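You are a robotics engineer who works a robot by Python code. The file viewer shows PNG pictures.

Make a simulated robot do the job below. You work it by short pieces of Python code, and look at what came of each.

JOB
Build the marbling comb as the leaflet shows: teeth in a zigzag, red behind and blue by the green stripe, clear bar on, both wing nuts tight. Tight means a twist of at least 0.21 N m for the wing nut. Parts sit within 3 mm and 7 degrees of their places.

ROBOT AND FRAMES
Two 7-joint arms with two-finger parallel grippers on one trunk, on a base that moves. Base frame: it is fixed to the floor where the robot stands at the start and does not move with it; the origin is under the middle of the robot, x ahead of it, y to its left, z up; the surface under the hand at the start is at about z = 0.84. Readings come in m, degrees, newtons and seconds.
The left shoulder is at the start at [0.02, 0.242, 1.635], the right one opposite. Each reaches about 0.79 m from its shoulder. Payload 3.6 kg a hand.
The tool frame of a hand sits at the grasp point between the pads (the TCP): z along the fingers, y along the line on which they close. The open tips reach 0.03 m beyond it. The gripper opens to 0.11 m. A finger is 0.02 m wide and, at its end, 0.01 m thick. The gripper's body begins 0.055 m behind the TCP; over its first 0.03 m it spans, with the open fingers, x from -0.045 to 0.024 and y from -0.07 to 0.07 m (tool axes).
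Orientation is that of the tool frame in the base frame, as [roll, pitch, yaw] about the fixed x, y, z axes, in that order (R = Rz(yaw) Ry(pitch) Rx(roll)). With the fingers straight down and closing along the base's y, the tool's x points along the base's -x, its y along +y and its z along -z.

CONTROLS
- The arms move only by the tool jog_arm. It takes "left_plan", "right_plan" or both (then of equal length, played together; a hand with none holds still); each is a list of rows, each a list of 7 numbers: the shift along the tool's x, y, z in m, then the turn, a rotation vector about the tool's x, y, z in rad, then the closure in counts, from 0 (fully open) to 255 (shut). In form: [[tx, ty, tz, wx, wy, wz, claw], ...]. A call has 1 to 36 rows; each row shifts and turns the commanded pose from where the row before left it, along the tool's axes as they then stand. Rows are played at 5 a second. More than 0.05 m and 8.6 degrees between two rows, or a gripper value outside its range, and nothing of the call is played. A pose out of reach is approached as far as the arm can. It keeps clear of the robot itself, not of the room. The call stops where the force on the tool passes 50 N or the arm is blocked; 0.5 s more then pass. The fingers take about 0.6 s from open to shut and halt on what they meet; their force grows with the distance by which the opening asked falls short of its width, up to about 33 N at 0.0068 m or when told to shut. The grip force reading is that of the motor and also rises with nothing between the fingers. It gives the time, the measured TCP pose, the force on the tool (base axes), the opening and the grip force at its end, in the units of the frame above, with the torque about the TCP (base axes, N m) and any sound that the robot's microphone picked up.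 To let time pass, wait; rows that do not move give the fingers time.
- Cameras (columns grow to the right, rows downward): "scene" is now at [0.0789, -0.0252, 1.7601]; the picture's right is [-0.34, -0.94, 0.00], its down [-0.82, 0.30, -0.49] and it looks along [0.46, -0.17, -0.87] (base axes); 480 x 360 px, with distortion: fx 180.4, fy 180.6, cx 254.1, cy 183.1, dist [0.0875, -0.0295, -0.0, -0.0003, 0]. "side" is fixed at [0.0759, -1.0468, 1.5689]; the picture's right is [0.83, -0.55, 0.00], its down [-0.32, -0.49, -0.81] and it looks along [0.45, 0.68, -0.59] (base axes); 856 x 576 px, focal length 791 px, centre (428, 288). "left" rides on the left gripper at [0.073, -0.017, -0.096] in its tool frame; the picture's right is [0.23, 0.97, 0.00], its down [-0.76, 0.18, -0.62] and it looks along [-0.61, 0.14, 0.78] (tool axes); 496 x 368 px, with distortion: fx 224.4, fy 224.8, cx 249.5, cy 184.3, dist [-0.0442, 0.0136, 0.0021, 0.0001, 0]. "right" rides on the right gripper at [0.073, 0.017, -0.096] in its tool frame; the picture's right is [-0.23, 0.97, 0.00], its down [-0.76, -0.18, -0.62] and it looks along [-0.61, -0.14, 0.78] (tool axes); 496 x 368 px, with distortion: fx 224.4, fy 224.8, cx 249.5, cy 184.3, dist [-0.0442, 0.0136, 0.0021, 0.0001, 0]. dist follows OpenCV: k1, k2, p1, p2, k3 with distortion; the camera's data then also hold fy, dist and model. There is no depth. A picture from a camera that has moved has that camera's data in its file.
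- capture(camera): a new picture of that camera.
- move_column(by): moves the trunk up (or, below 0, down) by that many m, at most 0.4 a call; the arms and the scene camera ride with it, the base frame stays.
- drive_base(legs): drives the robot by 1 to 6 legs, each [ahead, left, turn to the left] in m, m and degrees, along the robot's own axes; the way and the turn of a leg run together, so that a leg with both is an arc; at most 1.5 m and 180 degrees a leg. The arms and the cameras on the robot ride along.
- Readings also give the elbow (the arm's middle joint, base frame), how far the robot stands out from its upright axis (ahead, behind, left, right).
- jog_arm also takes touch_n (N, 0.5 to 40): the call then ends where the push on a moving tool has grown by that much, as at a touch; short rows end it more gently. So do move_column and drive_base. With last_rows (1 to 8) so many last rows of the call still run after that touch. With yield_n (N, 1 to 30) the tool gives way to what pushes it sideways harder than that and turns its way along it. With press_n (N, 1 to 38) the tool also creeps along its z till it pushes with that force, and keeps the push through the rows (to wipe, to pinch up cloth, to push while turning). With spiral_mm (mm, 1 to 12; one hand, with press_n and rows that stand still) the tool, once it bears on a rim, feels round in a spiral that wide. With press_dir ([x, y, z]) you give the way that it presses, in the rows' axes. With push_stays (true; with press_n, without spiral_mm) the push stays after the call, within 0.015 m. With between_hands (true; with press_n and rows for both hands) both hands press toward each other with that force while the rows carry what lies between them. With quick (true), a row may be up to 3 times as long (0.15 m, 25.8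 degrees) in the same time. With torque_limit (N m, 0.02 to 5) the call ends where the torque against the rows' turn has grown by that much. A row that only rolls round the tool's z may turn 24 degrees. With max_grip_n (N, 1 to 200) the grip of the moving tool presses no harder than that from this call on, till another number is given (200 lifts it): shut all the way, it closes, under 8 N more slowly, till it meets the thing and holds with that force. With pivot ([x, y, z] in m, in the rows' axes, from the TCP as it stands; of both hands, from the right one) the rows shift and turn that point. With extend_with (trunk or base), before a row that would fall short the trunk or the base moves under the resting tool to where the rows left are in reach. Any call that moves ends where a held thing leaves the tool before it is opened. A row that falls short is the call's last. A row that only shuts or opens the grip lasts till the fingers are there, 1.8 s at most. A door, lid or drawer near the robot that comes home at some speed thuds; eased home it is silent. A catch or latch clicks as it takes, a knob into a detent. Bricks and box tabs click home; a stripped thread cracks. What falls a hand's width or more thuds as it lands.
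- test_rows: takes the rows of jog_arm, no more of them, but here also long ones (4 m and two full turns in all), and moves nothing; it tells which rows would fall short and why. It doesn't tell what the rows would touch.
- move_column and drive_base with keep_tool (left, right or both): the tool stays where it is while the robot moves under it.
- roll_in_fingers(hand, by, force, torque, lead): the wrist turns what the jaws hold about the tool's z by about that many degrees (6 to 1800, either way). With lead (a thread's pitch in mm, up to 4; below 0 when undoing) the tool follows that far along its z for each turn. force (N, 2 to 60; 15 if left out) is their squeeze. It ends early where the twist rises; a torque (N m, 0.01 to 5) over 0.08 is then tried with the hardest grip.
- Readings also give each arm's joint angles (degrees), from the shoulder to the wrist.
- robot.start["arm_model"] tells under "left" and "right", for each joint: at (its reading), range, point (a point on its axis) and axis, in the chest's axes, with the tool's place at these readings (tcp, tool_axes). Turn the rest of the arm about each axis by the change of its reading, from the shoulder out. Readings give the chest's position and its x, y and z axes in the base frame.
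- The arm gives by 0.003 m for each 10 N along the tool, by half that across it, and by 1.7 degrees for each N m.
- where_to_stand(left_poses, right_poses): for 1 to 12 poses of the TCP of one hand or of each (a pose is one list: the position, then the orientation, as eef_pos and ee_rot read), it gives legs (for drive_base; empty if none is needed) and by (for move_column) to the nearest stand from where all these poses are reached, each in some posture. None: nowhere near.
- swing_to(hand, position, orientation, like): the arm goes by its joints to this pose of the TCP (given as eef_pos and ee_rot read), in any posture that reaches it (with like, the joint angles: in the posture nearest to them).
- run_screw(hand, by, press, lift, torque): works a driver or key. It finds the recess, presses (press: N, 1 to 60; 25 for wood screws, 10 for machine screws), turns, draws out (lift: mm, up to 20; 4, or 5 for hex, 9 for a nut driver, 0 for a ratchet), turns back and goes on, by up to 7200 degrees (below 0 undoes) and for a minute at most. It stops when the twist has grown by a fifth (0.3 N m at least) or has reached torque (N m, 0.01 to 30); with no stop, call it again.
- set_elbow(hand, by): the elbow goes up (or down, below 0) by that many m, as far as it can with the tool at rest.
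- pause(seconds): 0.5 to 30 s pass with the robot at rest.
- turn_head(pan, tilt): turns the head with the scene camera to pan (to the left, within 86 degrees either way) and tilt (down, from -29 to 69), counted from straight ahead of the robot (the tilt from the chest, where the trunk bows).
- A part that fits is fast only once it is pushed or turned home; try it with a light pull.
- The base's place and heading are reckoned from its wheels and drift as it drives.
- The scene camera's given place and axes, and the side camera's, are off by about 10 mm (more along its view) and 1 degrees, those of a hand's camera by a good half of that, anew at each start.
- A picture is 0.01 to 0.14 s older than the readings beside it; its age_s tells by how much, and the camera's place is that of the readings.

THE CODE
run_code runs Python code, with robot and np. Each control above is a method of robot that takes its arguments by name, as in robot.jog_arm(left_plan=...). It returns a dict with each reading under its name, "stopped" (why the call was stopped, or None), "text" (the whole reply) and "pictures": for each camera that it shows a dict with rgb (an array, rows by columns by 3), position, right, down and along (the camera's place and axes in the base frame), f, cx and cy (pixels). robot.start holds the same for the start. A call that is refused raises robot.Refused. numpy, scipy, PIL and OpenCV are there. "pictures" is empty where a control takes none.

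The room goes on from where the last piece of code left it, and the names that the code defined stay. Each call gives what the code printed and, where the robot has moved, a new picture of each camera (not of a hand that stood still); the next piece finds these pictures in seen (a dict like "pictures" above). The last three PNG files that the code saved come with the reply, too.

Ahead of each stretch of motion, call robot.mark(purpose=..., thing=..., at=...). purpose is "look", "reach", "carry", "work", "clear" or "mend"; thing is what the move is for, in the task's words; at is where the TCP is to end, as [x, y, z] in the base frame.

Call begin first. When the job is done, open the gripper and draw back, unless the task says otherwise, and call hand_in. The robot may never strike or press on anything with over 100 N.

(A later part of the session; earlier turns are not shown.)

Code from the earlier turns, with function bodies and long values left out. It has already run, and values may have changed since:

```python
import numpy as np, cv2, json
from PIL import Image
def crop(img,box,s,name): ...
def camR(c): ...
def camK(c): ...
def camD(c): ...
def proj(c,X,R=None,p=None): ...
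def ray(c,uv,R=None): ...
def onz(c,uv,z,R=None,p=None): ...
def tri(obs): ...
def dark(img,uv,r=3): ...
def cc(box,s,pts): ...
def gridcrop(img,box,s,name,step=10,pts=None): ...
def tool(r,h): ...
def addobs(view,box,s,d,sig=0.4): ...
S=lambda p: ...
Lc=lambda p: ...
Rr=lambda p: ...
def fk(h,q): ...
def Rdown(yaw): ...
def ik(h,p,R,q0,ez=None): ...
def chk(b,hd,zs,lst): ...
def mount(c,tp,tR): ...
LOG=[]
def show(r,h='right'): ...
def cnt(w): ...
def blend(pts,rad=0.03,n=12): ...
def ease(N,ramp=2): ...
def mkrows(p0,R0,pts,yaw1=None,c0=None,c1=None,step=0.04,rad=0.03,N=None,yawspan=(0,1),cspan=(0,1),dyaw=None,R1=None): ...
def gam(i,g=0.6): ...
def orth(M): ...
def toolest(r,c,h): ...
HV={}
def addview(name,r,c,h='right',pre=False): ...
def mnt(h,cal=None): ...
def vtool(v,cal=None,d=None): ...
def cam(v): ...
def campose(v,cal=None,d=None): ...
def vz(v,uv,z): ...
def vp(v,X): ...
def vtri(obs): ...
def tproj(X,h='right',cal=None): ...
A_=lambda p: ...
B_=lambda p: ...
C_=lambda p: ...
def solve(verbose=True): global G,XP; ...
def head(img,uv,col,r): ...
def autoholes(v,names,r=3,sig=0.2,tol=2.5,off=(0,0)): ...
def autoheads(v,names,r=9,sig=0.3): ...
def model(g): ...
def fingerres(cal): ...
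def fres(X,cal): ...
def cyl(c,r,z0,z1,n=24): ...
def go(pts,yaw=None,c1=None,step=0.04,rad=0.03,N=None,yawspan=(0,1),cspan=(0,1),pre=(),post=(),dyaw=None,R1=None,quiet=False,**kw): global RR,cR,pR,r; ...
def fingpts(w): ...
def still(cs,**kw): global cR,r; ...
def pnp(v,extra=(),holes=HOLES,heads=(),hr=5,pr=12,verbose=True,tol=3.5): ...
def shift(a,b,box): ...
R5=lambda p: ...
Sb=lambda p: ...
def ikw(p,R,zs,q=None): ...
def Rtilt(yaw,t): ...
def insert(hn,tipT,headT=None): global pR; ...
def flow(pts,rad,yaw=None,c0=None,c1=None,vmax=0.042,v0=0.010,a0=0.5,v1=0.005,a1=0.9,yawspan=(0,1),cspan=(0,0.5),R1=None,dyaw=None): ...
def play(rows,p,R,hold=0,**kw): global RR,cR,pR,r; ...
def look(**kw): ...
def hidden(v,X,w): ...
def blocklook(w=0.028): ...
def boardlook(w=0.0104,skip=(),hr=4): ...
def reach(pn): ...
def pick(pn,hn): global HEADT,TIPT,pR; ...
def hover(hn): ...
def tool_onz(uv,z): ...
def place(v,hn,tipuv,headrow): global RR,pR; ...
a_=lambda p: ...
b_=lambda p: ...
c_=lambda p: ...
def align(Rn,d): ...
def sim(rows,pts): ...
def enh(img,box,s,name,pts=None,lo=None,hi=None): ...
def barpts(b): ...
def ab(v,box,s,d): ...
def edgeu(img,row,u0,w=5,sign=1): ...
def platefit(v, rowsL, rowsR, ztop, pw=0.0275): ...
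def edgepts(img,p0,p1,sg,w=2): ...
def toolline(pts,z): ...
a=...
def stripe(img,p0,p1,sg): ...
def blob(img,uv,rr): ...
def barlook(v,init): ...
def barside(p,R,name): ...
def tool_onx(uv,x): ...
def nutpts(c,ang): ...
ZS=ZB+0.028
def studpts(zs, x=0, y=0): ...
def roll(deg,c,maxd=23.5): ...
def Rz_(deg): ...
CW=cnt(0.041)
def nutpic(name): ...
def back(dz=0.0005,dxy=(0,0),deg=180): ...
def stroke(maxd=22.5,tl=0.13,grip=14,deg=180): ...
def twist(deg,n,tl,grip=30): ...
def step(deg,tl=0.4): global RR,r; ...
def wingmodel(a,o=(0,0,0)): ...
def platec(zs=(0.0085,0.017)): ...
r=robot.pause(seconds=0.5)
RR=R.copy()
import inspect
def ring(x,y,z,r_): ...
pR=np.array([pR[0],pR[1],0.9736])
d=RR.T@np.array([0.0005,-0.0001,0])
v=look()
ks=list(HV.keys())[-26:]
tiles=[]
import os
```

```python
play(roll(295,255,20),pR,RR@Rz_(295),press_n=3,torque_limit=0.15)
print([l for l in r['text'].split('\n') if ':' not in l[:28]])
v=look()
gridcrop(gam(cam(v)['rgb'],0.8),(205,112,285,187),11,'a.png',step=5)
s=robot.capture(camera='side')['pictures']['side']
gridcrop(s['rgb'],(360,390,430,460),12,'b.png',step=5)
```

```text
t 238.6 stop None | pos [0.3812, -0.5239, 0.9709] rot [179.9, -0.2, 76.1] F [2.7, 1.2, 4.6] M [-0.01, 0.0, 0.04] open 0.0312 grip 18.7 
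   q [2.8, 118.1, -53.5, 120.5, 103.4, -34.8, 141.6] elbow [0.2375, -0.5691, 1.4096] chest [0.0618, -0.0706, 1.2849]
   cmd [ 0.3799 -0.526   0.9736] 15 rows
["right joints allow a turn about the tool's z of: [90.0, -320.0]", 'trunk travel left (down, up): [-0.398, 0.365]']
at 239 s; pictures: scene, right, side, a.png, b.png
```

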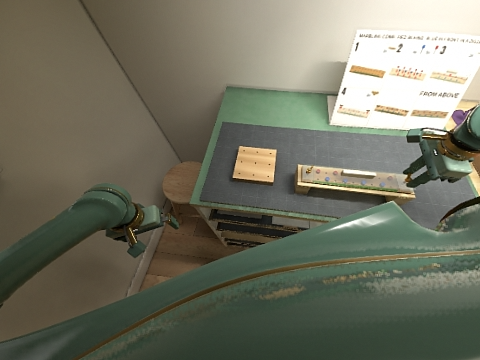

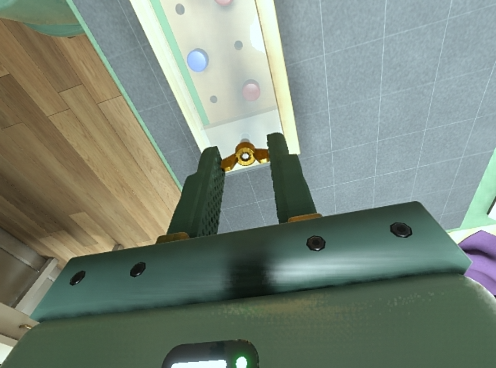

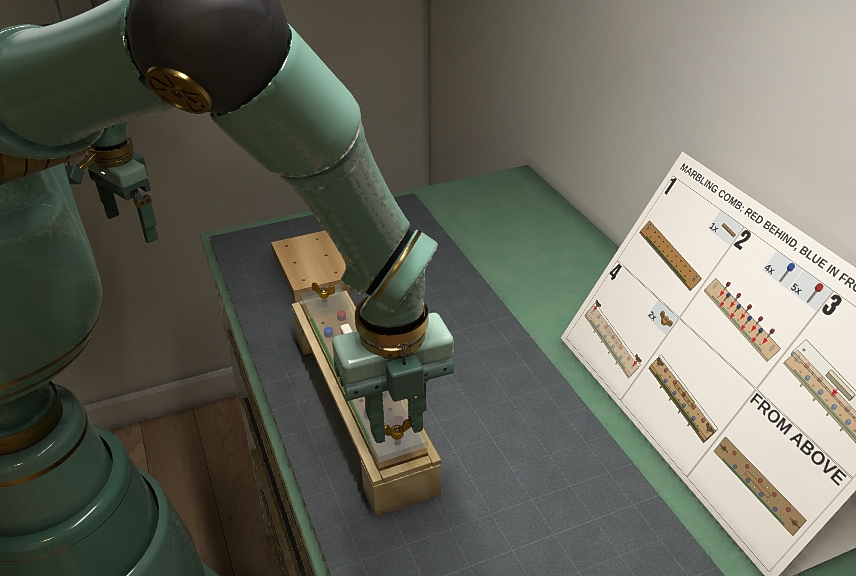

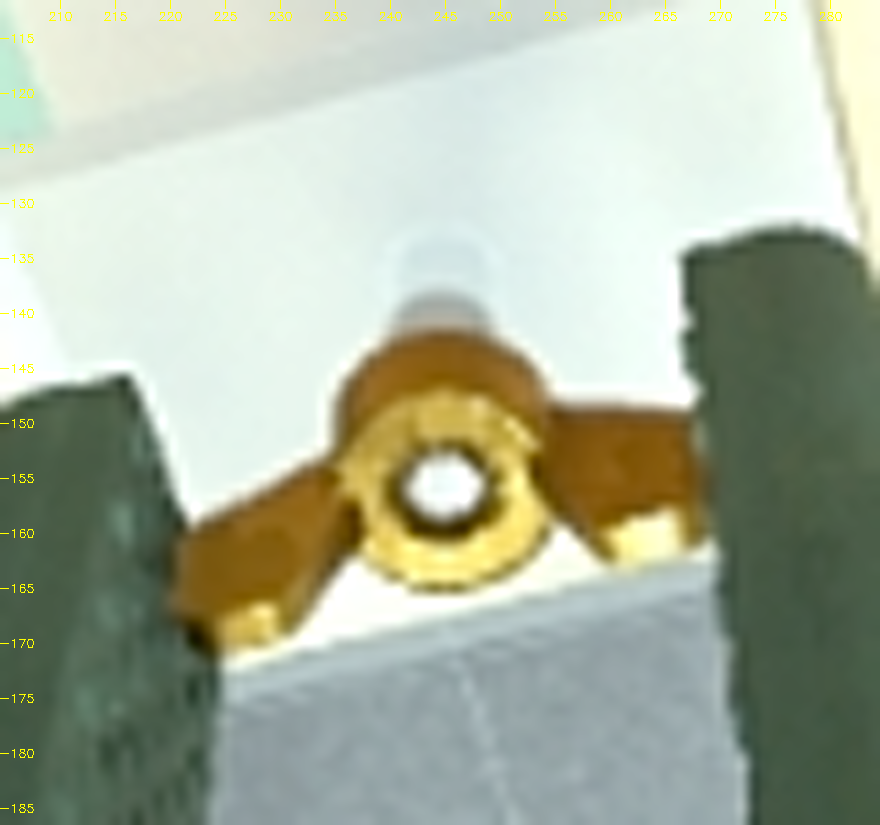

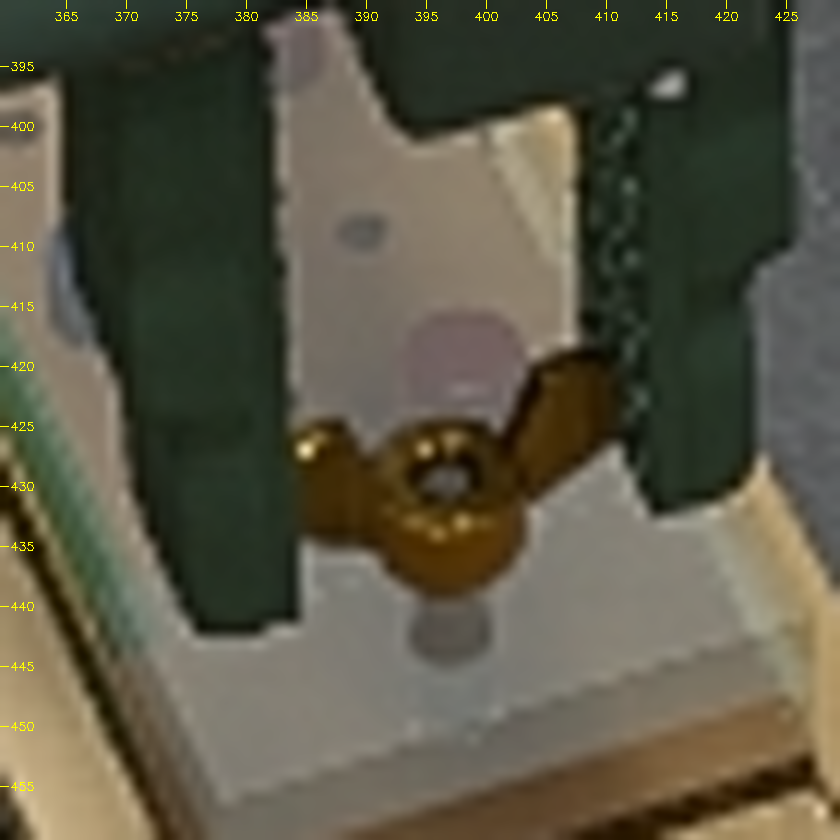

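```python
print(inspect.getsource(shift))
SIDE_A=s
prev=[x for x in LOG if 'side' in x.get('pictures',{})]
print([x['clock'] for x in prev][-8:])
a=[x for x in prev if x['clock']<231][-1]['pictures']['side']
for nm,box in (('stand right foot',(355,470,450,520)),('stand left',(285,295,315,360)),('nut1',(305,278,345,300)),('comb end',(370,445,430,472))):
    try: print(nm, shift(a['rgb'],s['rgb'],box))
    except Exception as e: print(nm,e)
```

```text
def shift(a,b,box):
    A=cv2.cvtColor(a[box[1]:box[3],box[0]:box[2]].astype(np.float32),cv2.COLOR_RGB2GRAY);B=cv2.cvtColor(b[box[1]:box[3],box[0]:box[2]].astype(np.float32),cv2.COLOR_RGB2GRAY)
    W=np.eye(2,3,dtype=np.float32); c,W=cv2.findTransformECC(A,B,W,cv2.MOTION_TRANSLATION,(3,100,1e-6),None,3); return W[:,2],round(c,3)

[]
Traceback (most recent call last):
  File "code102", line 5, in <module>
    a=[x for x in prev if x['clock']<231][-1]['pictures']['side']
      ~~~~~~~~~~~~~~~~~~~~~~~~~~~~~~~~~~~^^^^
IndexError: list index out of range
at 239 s; pictures: none, as the robot has not moved
```

```python
cands=[]
for k,v_ in list(globals().items()):
    if isinstance(v_,dict) and 'rgb' in v_ and getattr(v_['rgb'],'shape',None)==(576,856,3): cands.append(k)
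    if isinstance(v_,np.ndarray) and v_.shape==(576,856,3): cands.append(k+'(arr)')
print(cands)
a=robot.start['pictures']['side']['rgb']
for nm,box in (('stand right foot',(355,480,450,520)),('stand left',(285,315,312,360))):
    try: print(nm, shift(a,SIDE_A['rgb'],box))
    except Exception as e: print(nm,e)
gridcrop(a,(340,400,460,530),6,'a.png',step=10); gridcrop(SIDE_A['rgb'],(340,400,460,530),6,'b.png',step=10)
```

```text
['side(arr)', 's', 'sd(arr)', 'SIDE_A']
stand right foot (array([-0.0704,  0.1859], dtype=float32), 0.956)
stand left (array([-0.1   , -0.1882], dtype=float32), 0.987)
at 239 s; pictures: a.png, b.png
```

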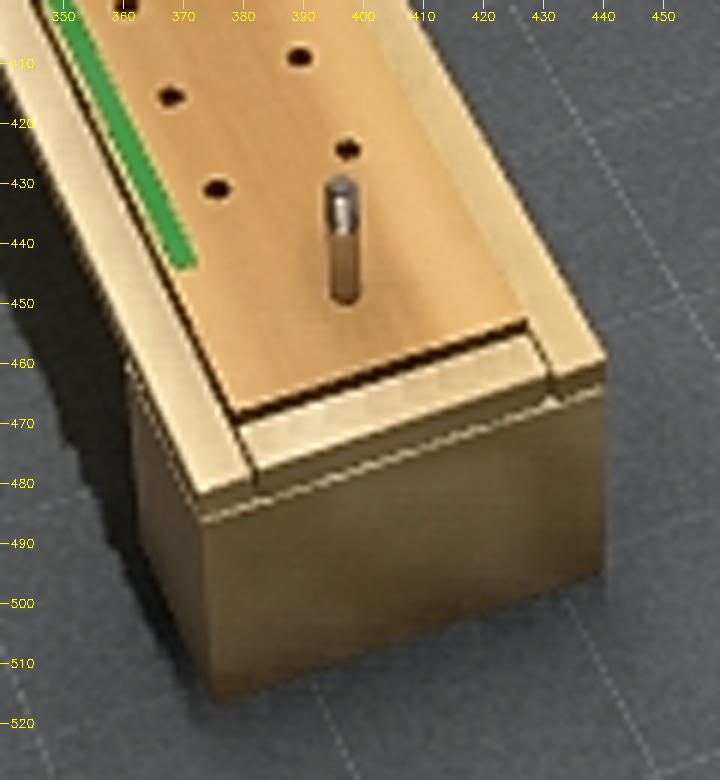

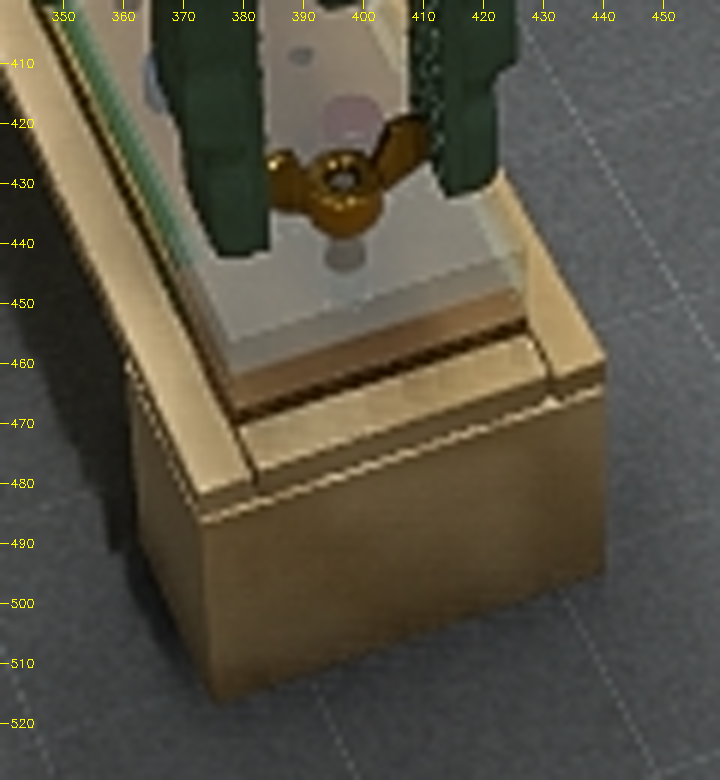

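```python
pR=np.array([pR[0],pR[1],0.9712])
Rm=RR@Rz_(-172); d=Rm.T@np.array([0.0005,0.0004,0])
back(dz=0.0,dxy=(float(d[0]),float(d[1])))
v=look()
gridcrop(gam(cam(v)['rgb'],0.8),(205,112,285,187),11,'a.png',step=5,pts=tproj(np.array([(0,0,0.0265)])))
s=robot.capture(camera='side')['pictures']['side']
gridcrop(s['rgb'],(360,390,430,460),12,'b.png',step=5)
```

```text
t 241.7 stop None | pos [0.382, -0.5243, 0.972] rot [-179.9, 0.0, -103.5] F [0.2, 0.7, 0.3] M [0.01, 0.03, 0.02] open 0.0413 grip 0.1 
   q [20.2, 113.2, -63.3, 120.3, 101.3, -46.3, -35.1] elbow [0.2046, -0.5918, 1.3816] chest [0.0616, -0.0726, 1.2854]
   cmd [ 0.3804 -0.5256  0.9712] 10 rows
at 242 s; pictures: scene, right, side, a.png, b.png
```

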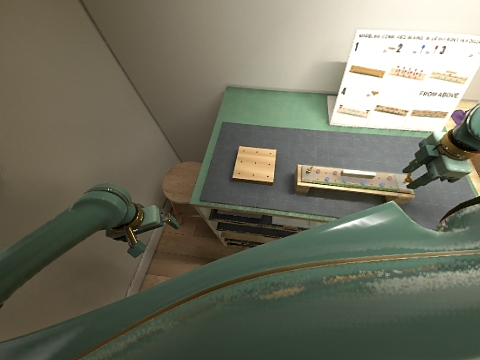

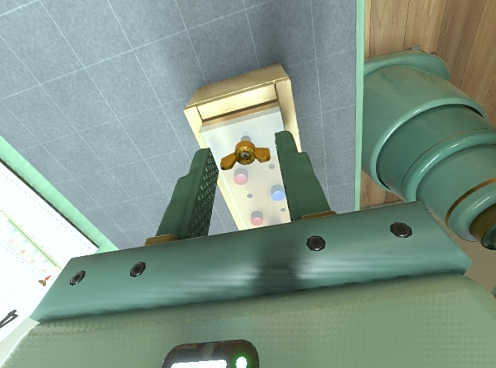

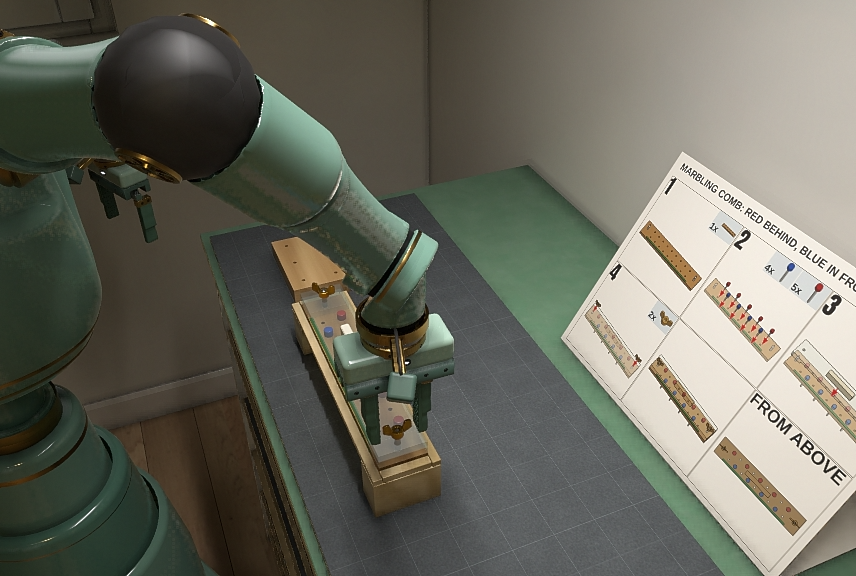

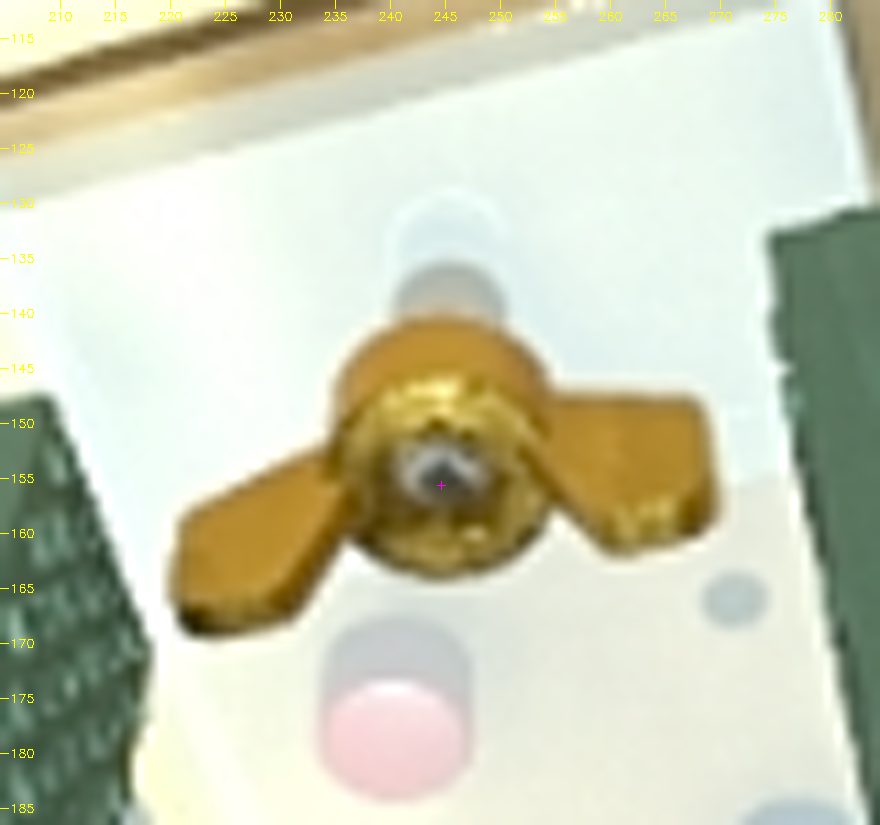

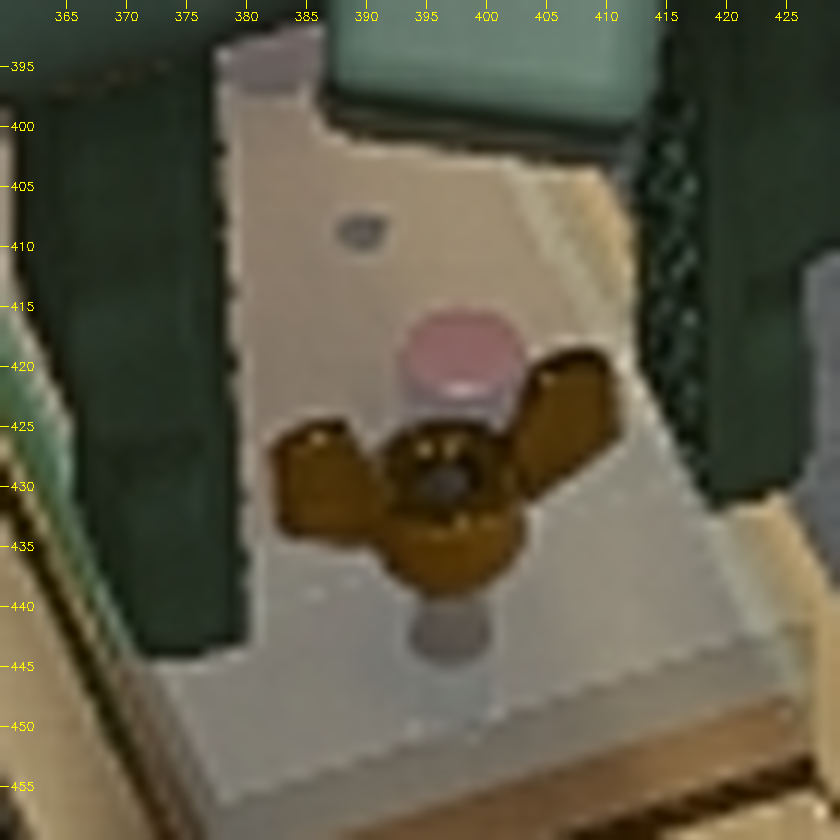

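```python
def stroke2(dz=0.0005,maxd=22.5,tl=0.13,grip=14,deg=180):
    rows=roll(deg,255,maxd)
    for w in rows: w[2]=dz/len(rows)
    play([[0]*6+[255]]+rows,pR+np.array([0,0,-dz]),RR@Rz_(deg),torque_limit=tl,max_grip_n=grip)
    return r['stopped']
SP=[robot.capture(camera='side')['pictures']['side']['rgb']]
st=stroke2(0.0008)
SP.append(robot.capture(camera='side')['pictures']['side']['rgb'])
if not st:
    back(dz=0.0); st=stroke2(0.0005)
    SP.append(robot.capture(camera='side')['pictures']['side']['rgb'])
v=look()
gridcrop(gam(cam(v)['rgb'],0.8),(205,112,285,187),11,'a.png',step=5,pts=tproj(np.array([(0,0,0.0265)])))
gridcrop(SP[-1],(360,390,430,460),12,'b.png',step=5)
```

```text
t 244.6 stop None | pos [0.3807, -0.5248, 0.9713] rot [179.9, 0.0, 76.3] F [-1.0, 0.4, 0.8] M [-0.02, -0.02, 0.06] open 0.0315 grip 11.9 
   q [2.7, 118.1, -53.5, 120.5, 103.1, -34.9, 141.9] elbow [0.2349, -0.5728, 1.4091] chest [0.0613, -0.0706, 1.2839]
   cmd [ 0.3804 -0.5256  0.9704] 9 rows
t 247.2 stop None | pos [0.3793, -0.5244, 0.97] rot [-180.0, -0.1, -103.6] F [0.2, 0.2, -1.2] M [0.03, -0.03, 0.0] open 0.0413 grip 0.1 
   q [20.7, 113.1, -63.7, 120.6, 100.7, -46.8, -34.1] elbow [0.2019, -0.5932, 1.3807] chest [0.0613, -0.0709, 1.2842]
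   cmd [ 0.3804 -0.5256  0.9704] 10 rows
t 250.1 stop None | pos [0.3806, -0.5251, 0.9693] rot [179.9, 0.1, 76.2] F [-1.4, -0.9, 1.1] M [-0.06, 0.05, 0.02] open 0.0315 grip 12.6 
   q [2.4, 117.4, -53.1, 120.2, 102.5, -35.4, 142.5] elbow [0.2381, -0.5726, 1.4057] chest [0.0608, -0.0716, 1.2855]
   cmd [ 0.3804 -0.5256  0.9699] 9 rows
at 250 s; pictures: scene, right, side, a.png, b.png
```

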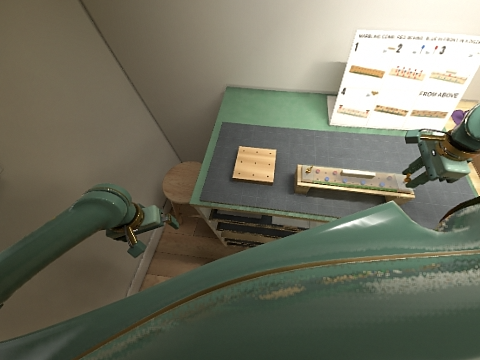

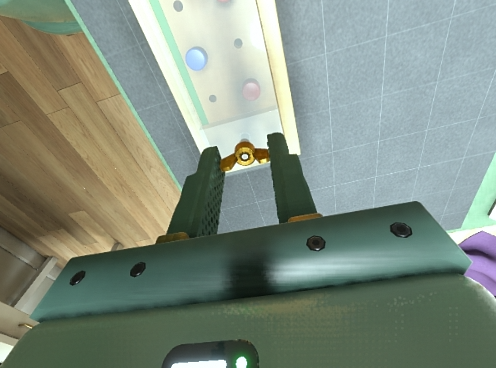

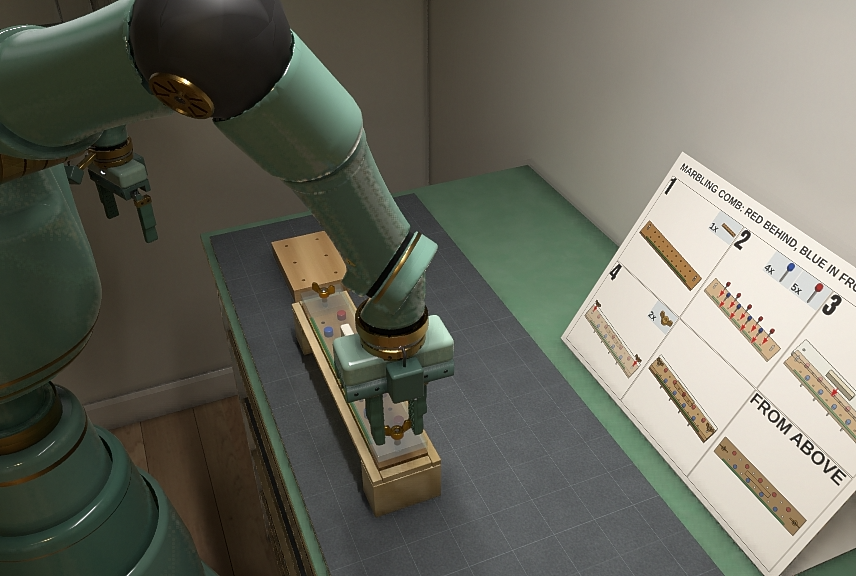

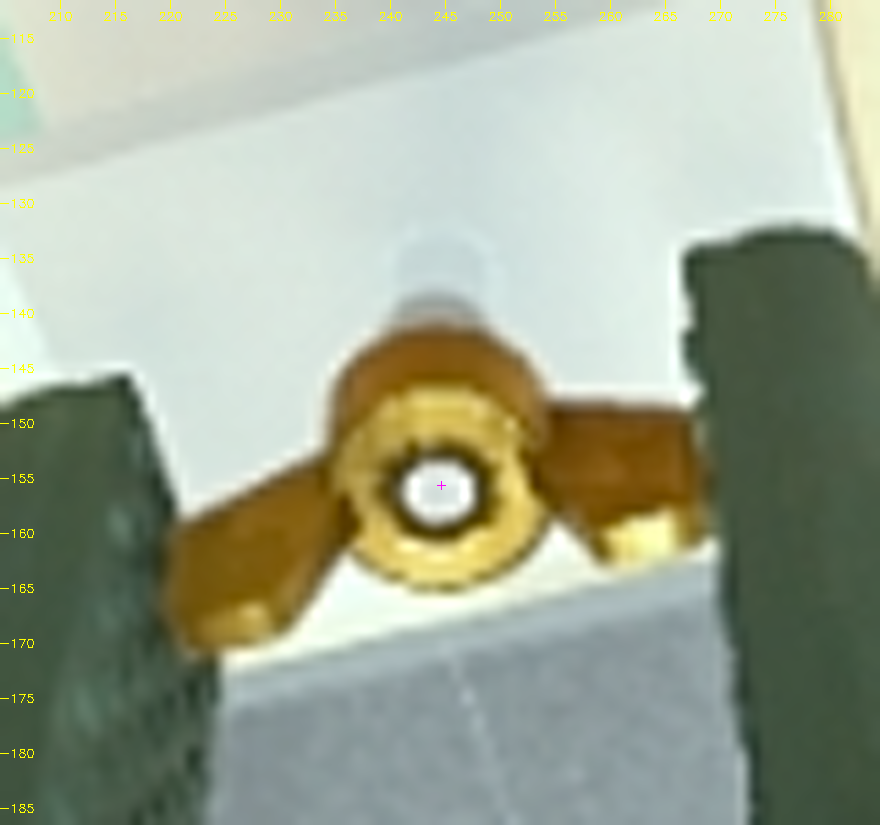

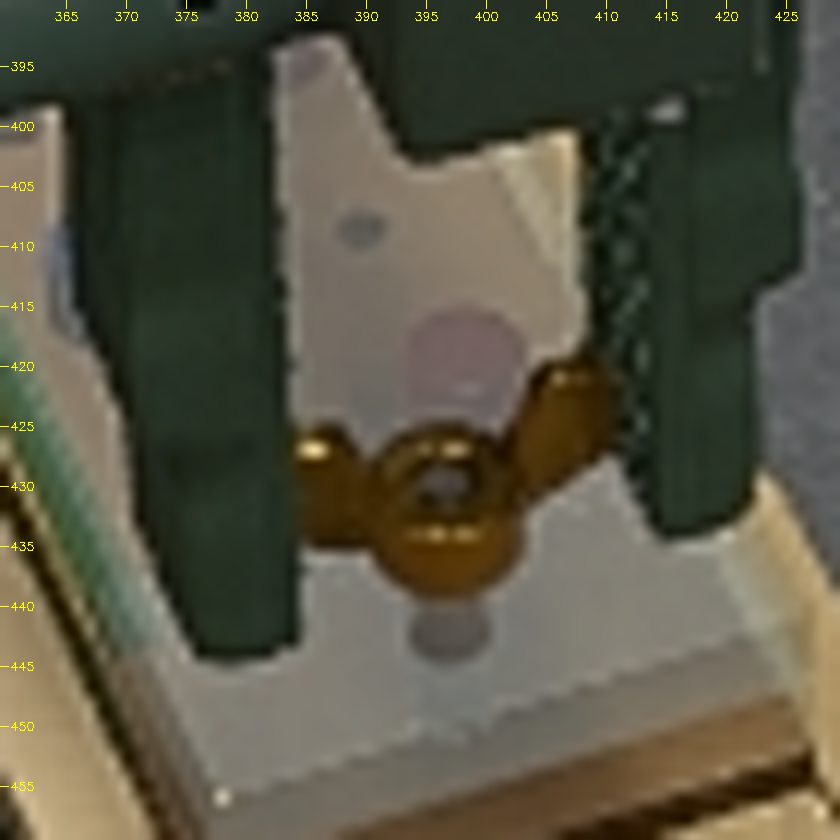

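```python
for nm,box in (('hub',(388,423,405,441)),('wing',(402,417,411,432)),('collar',(391,441,402,448)),('tooth',(391,413,404,423))):
    print(nm,[np.round(shift(SIDE_A['rgb'],b,box)[0],2) for b in SP])
tiles=[]
for b in [SIDE_A['rgb']]+SP:
    gridcrop(gam(b,0.7),(384,414,412,448),11,'tmp.png',step=5); tiles.append(np.array(Image.open('tmp.png')))
os.remove('tmp.png'); Image.fromarray(np.hstack(tiles)).save('a.png')
for b in [SIDE_A['rgb']]+SP:
    f=b.astype(float); yl=(f[...,0]-f[...,2])[:,395:399].mean(1); bl=f[...,2][:,395:399].mean(1)
    print(np.round(bl[436:443]),np.round(bl[421:428]))
```

```text
hub [array([-0.1,  0. ], dtype=float32), array([-0.45,  0.32], dtype=float32), array([-0.01,  0.41], dtype=float32)]
wing [array([-1.66,  1.42], dtype=float32), array([-0.06,  0.23], dtype=float32), array([-0.09,  0.65], dtype=float32)]
collar [array([-0.37, -0.6 ], dtype=float32), array([-0.63,  0.06], dtype=float32), array([ 0.15, -0.57], dtype=float32)]
Traceback (most recent call last):
  File "code106", line 2, in <module>
    print(nm,[np.round(shift(SIDE_A['rgb'],b,box)[0],2) for b in SP])
                       ~~~~~^^^^^^^^^^^^^^^^^^^^^
  File "code22", line 5, in shift
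    W=np.eye(2,3,dtype=np.float32); c,W=cv2.findTransformECC(A,B,W,cv2.MOTION_TRANSLATION,(3,100,1e-6),None,3); return W[:,2],round(c,3)
                                        ~~~~~~~~~~~~~~~~~~~~^^^^^^^^^^^^^^^^^^^^^^^^^^^^^^^^^^^^^^^^^^^^^^^^^^
cv2.error: OpenCV(4.12.0) /io/opencv/modules/video/src/ecc.cpp:589: error: (-7:Iterations do not converge) The algorithm stopped before its convergence. The correlation is going to be minimized. Images may be uncorrelated or non-overlapped in function 'findTransformECC'
at 250 s; pictures: none, as the robot has not moved
```

```python
for i in range(2):
    back(dz=0.0); st=stroke2(0.0003)
    SP.append(robot.capture(camera='side')['pictures']['side']['rgb'])
    if st: break
v=look()
gridcrop(gam(cam(v)['rgb'],0.8),(205,112,285,187),11,'a.png',step=5,pts=tproj(np.array([(0,0,0.0265)])))
tiles=[]
for b in [SIDE_A['rgb'],SP[2],SP[-1]]:
    gridcrop(gam(b,0.7),(372,412,420,452),9,'tmp.png',step=5); tiles.append(np.array(Image.open('tmp.png')))
os.remove('tmp.png'); Image.fromarray(np.hstack(tiles)).save('b.png')
for nm,box in (('hub',(388,423,405,441)),('wing',(402,417,411,432))):
    try: print(nm,[np.round(shift(SIDE_A['rgb'],b,box)[0],2) for b in SP])
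    except Exception as e: print('x')
```

```text
t 252.8 stop None | pos [0.3809, -0.5252, 0.9689] rot [-179.8, 0.2, -103.6] F [-0.6, 0.4, -0.2] M [0.0, 0.01, -0.03] open 0.0413 grip 0.1 
   q [20.5, 113.1, -63.7, 120.2, 101.2, -46.2, -35.1] elbow [0.2055, -0.589, 1.379] chest [0.0606, -0.0706, 1.2843]
   cmd [ 0.3804 -0.5256  0.9699] 10 rows
t 255.5 stop None | pos [0.3811, -0.525, 0.9683] rot [179.9, 0.0, 76.4] F [-0.9, 0.7, 0.3] M [-0.01, 0.02, 0.02] open 0.0314 grip 12.0 
   q [2.2, 117.3, -53.1, 120.2, 102.1, -35.2, 142.7] elbow [0.2378, -0.5713, 1.4053] chest [0.061, -0.072, 1.2864]
   cmd [ 0.3804 -0.5256  0.9696] 9 rows
t 257.9 stop None | pos [0.3808, -0.524, 0.9681] rot [-179.9, 0.3, -103.2] F [0.0, 0.2, -0.3] M [-0.01, -0.02, -0.01] open 0.0411 grip 0.1 
   q [20.5, 112.6, -63.9, 120.2, 100.4, -46.2, -34.7] elbow [0.2051, -0.5918, 1.3791] chest [0.061, -0.0717, 1.2867]
   cmd [ 0.3804 -0.5256  0.9696] 10 rows
t 260.7 stop None | pos [0.3812, -0.5243, 0.9685] rot [179.8, 0.2, 76.4] F [1.3, -0.5, 1.4] M [-0.03, 0.01, 0.03] open 0.0313 grip 12.5 
   q [3.1, 117.8, -53.6, 120.5, 102.4, -35.3, 142.4] elbow [0.2362, -0.5722, 1.4045] chest [0.0625, -0.0715, 1.2831]
   cmd [ 0.3804 -0.5256  0.9693] 9 rows
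hub [array([-0.1,  0. ], dtype=float32), array([-0.45,  0.32], dtype=float32), array([-0.01,  0.41], dtype=float32), array([0.07, 0.76], dtype=float32), array([0.14, 1.09], dtype=float32)]
wing [array([-1.66,  1.42], dtype=float32), array([-0.06,  0.23], dtype=float32), array([-0.09,  0.65], dtype=float32), array([0.08, 0.9 ], dtype=float32), array([0.09, 1.23], dtype=float32)]
at 261 s; pictures: scene, side, a.png, b.png
```

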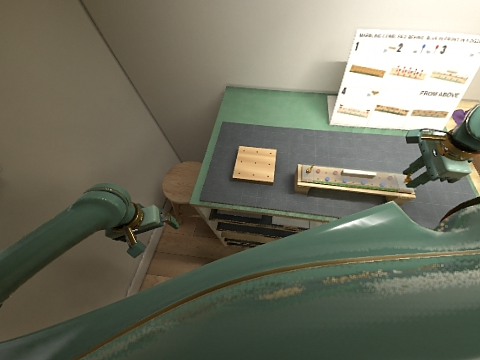

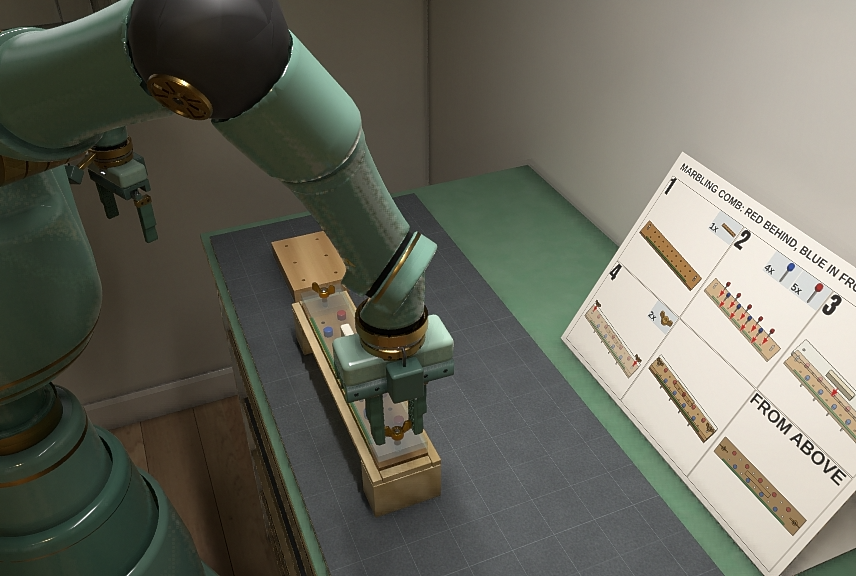

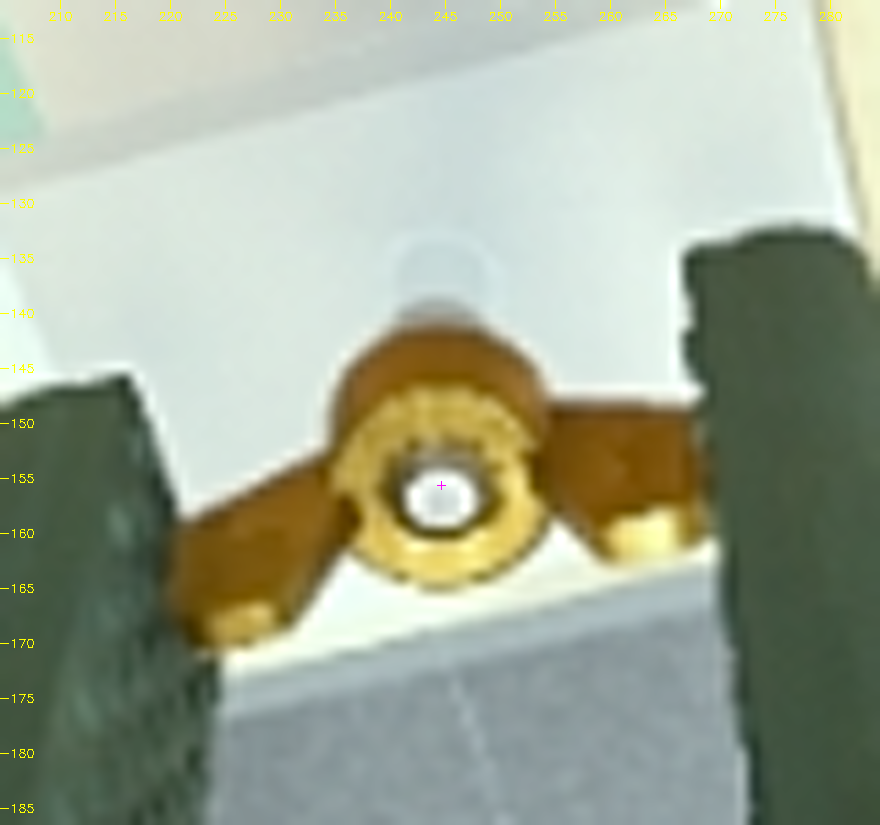

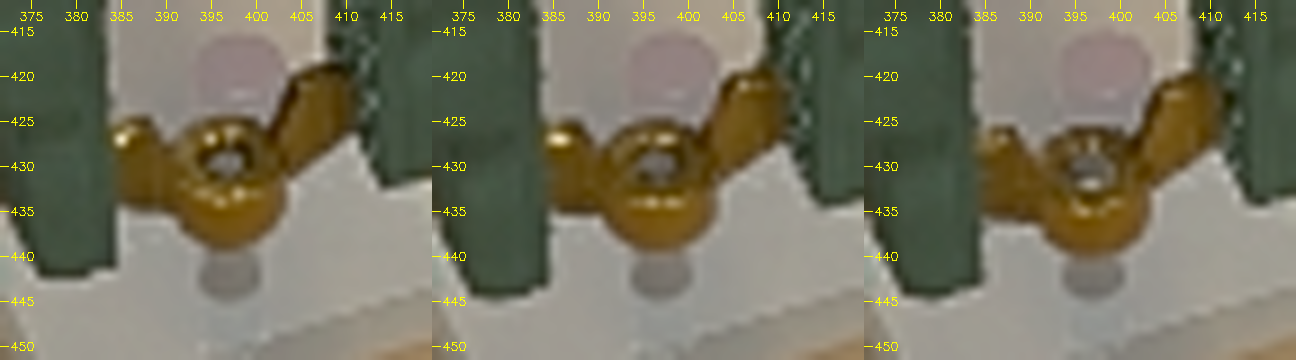

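```python
for i in range(3):
    back(dz=0.0); st=stroke2(0.0002,maxd=20)
    SP.append(robot.capture(camera='side')['pictures']['side']['rgb'])
    if st: break
v=look()
gridcrop(gam(cam(v)['rgb'],0.8),(205,112,285,187),11,'a.png',step=5,pts=tproj(np.array([(0,0,0.0265)])))
gridcrop(gam(SP[-1],0.7),(360,390,430,460),12,'b.png',step=5)
for nm,box in (('hub',(388,423,405,441)),('wing',(402,417,411,432))):
    try: print(nm,[np.round(shift(SIDE_A['rgb'],b,box)[0],2) for b in SP[3:]])
    except Exception as e: print('x')
```

```text
t 263.4 stop None | pos [0.3807, -0.5257, 0.9693] rot [180.0, 0.0, -103.4] F [-0.5, -0.3, -0.3] M [0.02, 0.01, -0.01] open 0.0413 grip 0.1 
   q [21.0, 112.9, -63.9, 120.3, 100.9, -46.9, -34.7] elbow [0.2052, -0.5918, 1.3772] chest [0.0616, -0.0715, 1.2831]
   cmd [ 0.3804 -0.5256  0.9693] 10 rows
t 266.5 stop None | pos [0.3813, -0.5248, 0.9689] rot [-179.9, 0.2, 76.4] F [-2.2, -0.7, -0.1] M [-0.02, 0.03, 0.0] open 0.0314 grip 11.5 
   q [4.1, 117.1, -54.0, 120.2, 102.9, -36.4, 142.1] elbow [0.2359, -0.572, 1.406] chest [0.0618, -0.0715, 1.2828]
   cmd [ 0.3804 -0.5256  0.9691] 10 rows
t 269.2 stop None | pos [0.3791, -0.5253, 0.9698] rot [-179.7, 0.1, -103.6] F [-1.2, 0.5, -0.6] M [0.01, -0.01, -0.02] open 0.0415 grip 0.0 
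   q [20.7, 113.4, -64.0, 120.6, 100.7, -45.9, -34.8] elbow [0.2039, -0.5904, 1.3811] chest [0.0616, -0.0707, 1.2832]
   cmd [ 0.3804 -0.5256  0.9691] 10 rows
t 272.3 stop None | pos [0.3811, -0.5251, 0.9699] rot [179.8, -0.2, 76.3] F [-0.2, 1.9, 0.3] M [-0.01, -0.07, 0.05] open 0.0312 grip 12.5 
   q [4.5, 117.0, -54.4, 120.3, 102.2, -36.3, 142.6] elbow [0.2333, -0.5724, 1.4049] chest [0.0607, -0.0723, 1.2849]
   cmd [ 0.3804 -0.5256  0.9689] 10 rows
t 275.0 stop None | pos [0.3805, -0.525, 0.9685] rot [-180.0, 0.3, -103.5] F [-0.1, 0.3, -0.9] M [0.02, -0.02, 0.0] open 0.0414 grip 0.0 
   q [20.8, 113.0, -64.1, 120.2, 101.3, -46.2, -35.4] elbow [0.208, -0.5888, 1.382] chest [0.0606, -0.0723, 1.2847]
   cmd [ 0.3804 -0.5256  0.9689] 10 rows
t 277.3 stop stopped in row 7 (right hand): the torque grew by the amount asked; the commanded pose is now the measured one | pos [0.3809, -0.525, 0.9687] rot [179.9, 0.3, 177.6] F [-0.7, 0.9, 1.4] M [-0.01, -0.03, -0.06] open 0.0302 grip 11.3 
   q [13.8, 114.1, -59.7, 120.2, 100.7, -42.3, 43.4] elbow [0.2163, -0.5856, 1.3921] chest [0.0605, -0.0717, 1.2859]
   cmd [ 0.3804 -0.5256  0.9687] 10 rows
hub [array([0.07, 0.76], dtype=float32), array([0.14, 1.09], dtype=float32), array([0.31, 1.56], dtype=float32), array([0.23, 1.82], dtype=float32), array([2.82, 1.26], dtype=float32)]
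x
at 277 s; pictures: scene, right, side, a.png, b.png
```

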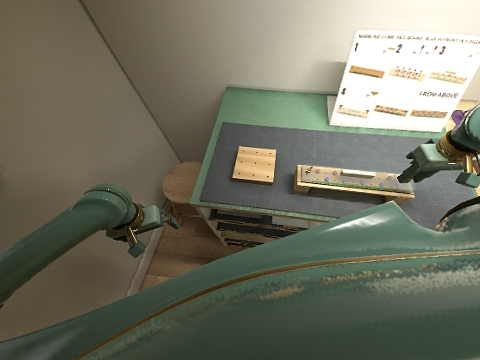

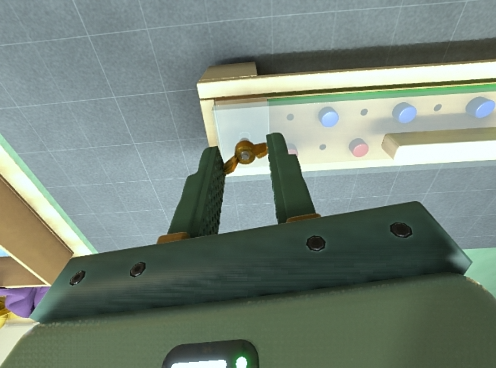

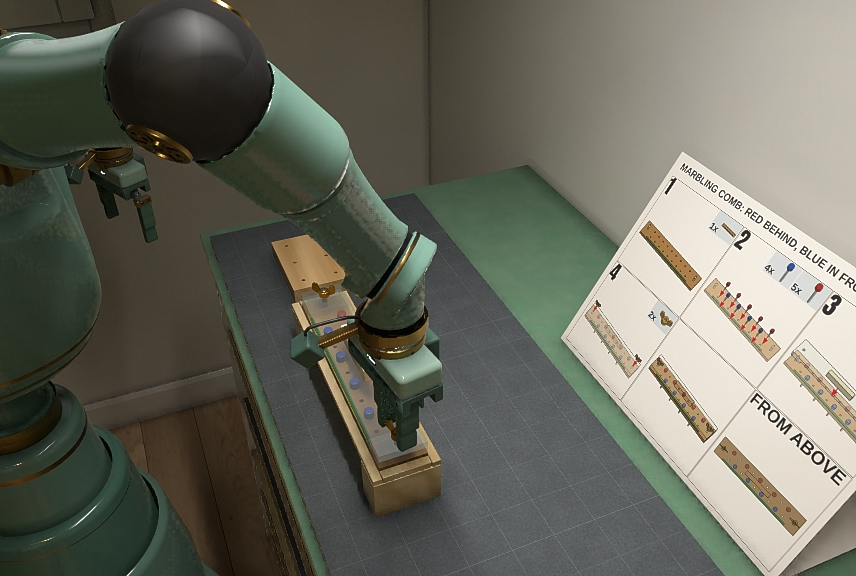

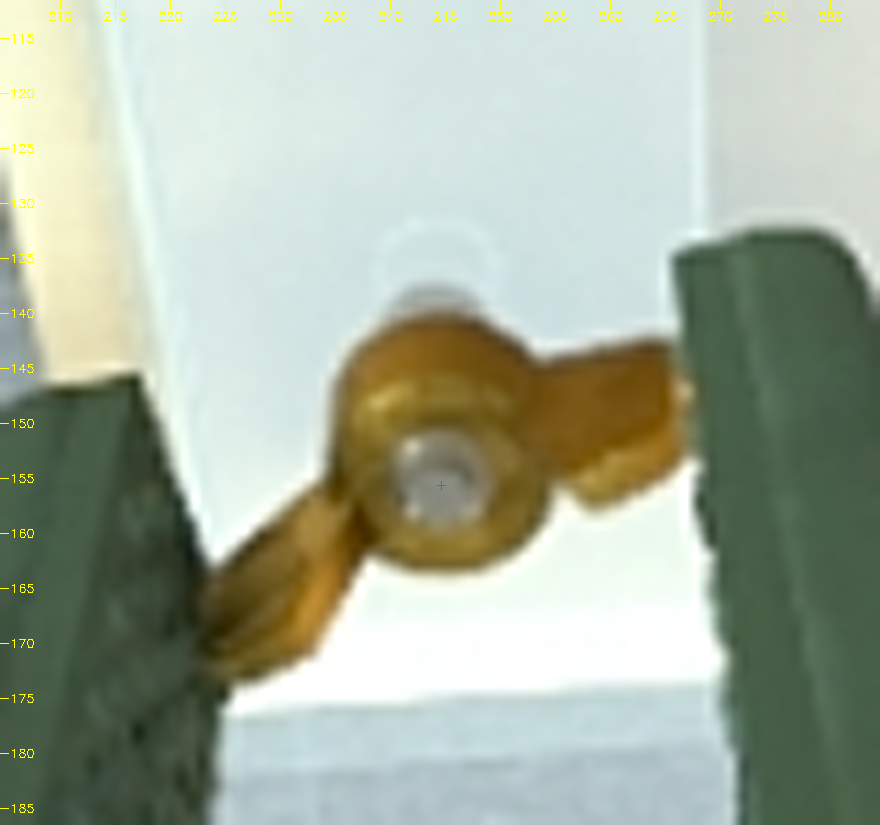

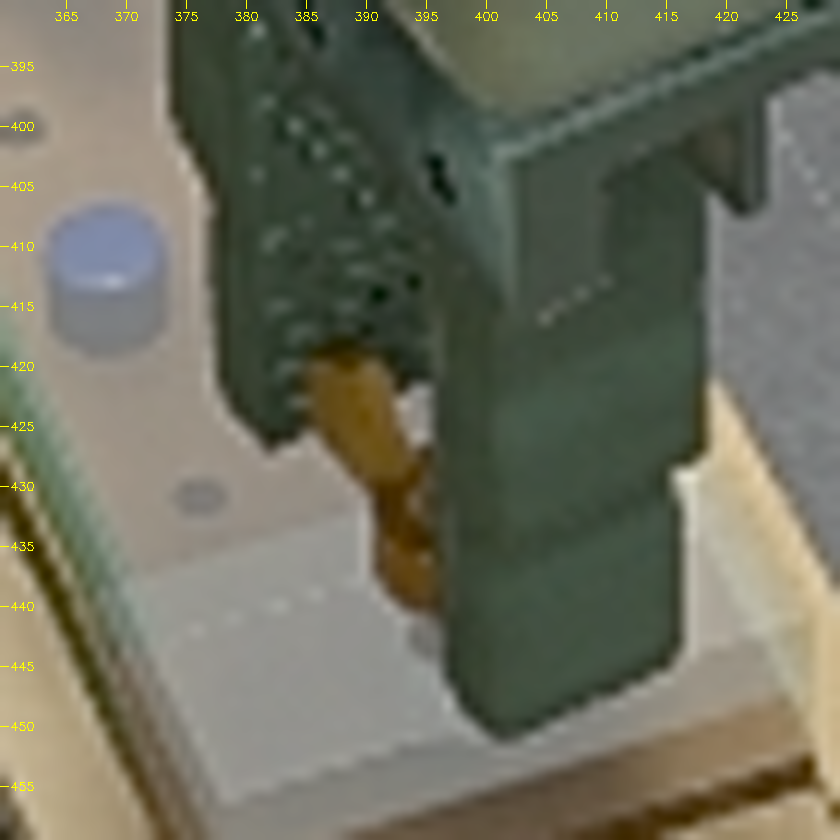

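```python
VQ=v
tiles=[]
for a in (70,75,80):
    try:
        pts=wingmodel(a)
        gridcrop(gam(cam(VQ)['rgb'],0.8),(215,130,275,180),7,'tmp.png',step=5,pts=pts if pts.shape[1]==2 else tproj(pts)); tiles.append(np.array(Image.open('tmp.png')))
    except Exception as e: print(e)
os.remove('tmp.png'); Image.fromarray(np.hstack(tiles)).save('a.png')
for uv in ((267.5,150),(222.5,170),(244.5,155)):
    print(uv,tool_onz(uv,0.024)*1000)
```

```text
(267.5, 150) [ 2.0376 15.2716 24.    ]
(222.5, 170) [ -5.7901 -16.667   24.    ]
(244.5, 155) [ 1.9207  0.3933 24.    ]
at 277 s; pictures: a.png
```

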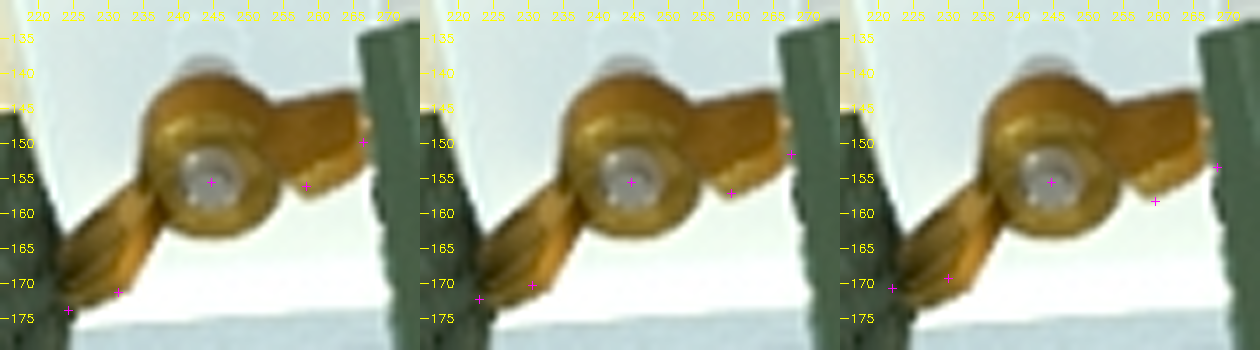

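```python
pR=np.array([0.3807,-0.5252,0.9687]); RR=Rdown(177.6)
robot.mark(purpose='work',thing='tighten the second wing nut',at=[0.3807,-0.5252,0.9682])
rows=[[0]*6+[CW]]+roll(70,CW,23.5)+[[0,0,0.0005,0,0,float(np.radians(6)),CW]]
play(rows,pR+np.array([0,0,-0.0005]),RR@Rz_(76))
v=look()
gridcrop(gam(cam(v)['rgb'],0.8),(205,112,285,187),11,'a.png',step=5,pts=wingmodel(-3))
s=robot.capture(camera='side')['pictures']['side']
gridcrop(gam(s['rgb'],0.7),(360,390,430,460),12,'b.png',step=5)
```

```text
t 279.0 stop None | pos [0.3815, -0.5247, 0.9683] rot [180.0, 0.0, 101.5] F [-0.2, 0.4, -0.3] M [0.02, 0.02, 0.01] open 0.0415 grip 0.1 
   q [6.1, 116.1, -55.1, 120.0, 101.9, -37.8, 118.0] elbow [0.2272, -0.5779, 1.4017] chest [0.0608, -0.0716, 1.2855]
   cmd [ 0.3807 -0.5252  0.9682] 5 rows
at 279 s; pictures: scene, right, side, a.png, b.png
```

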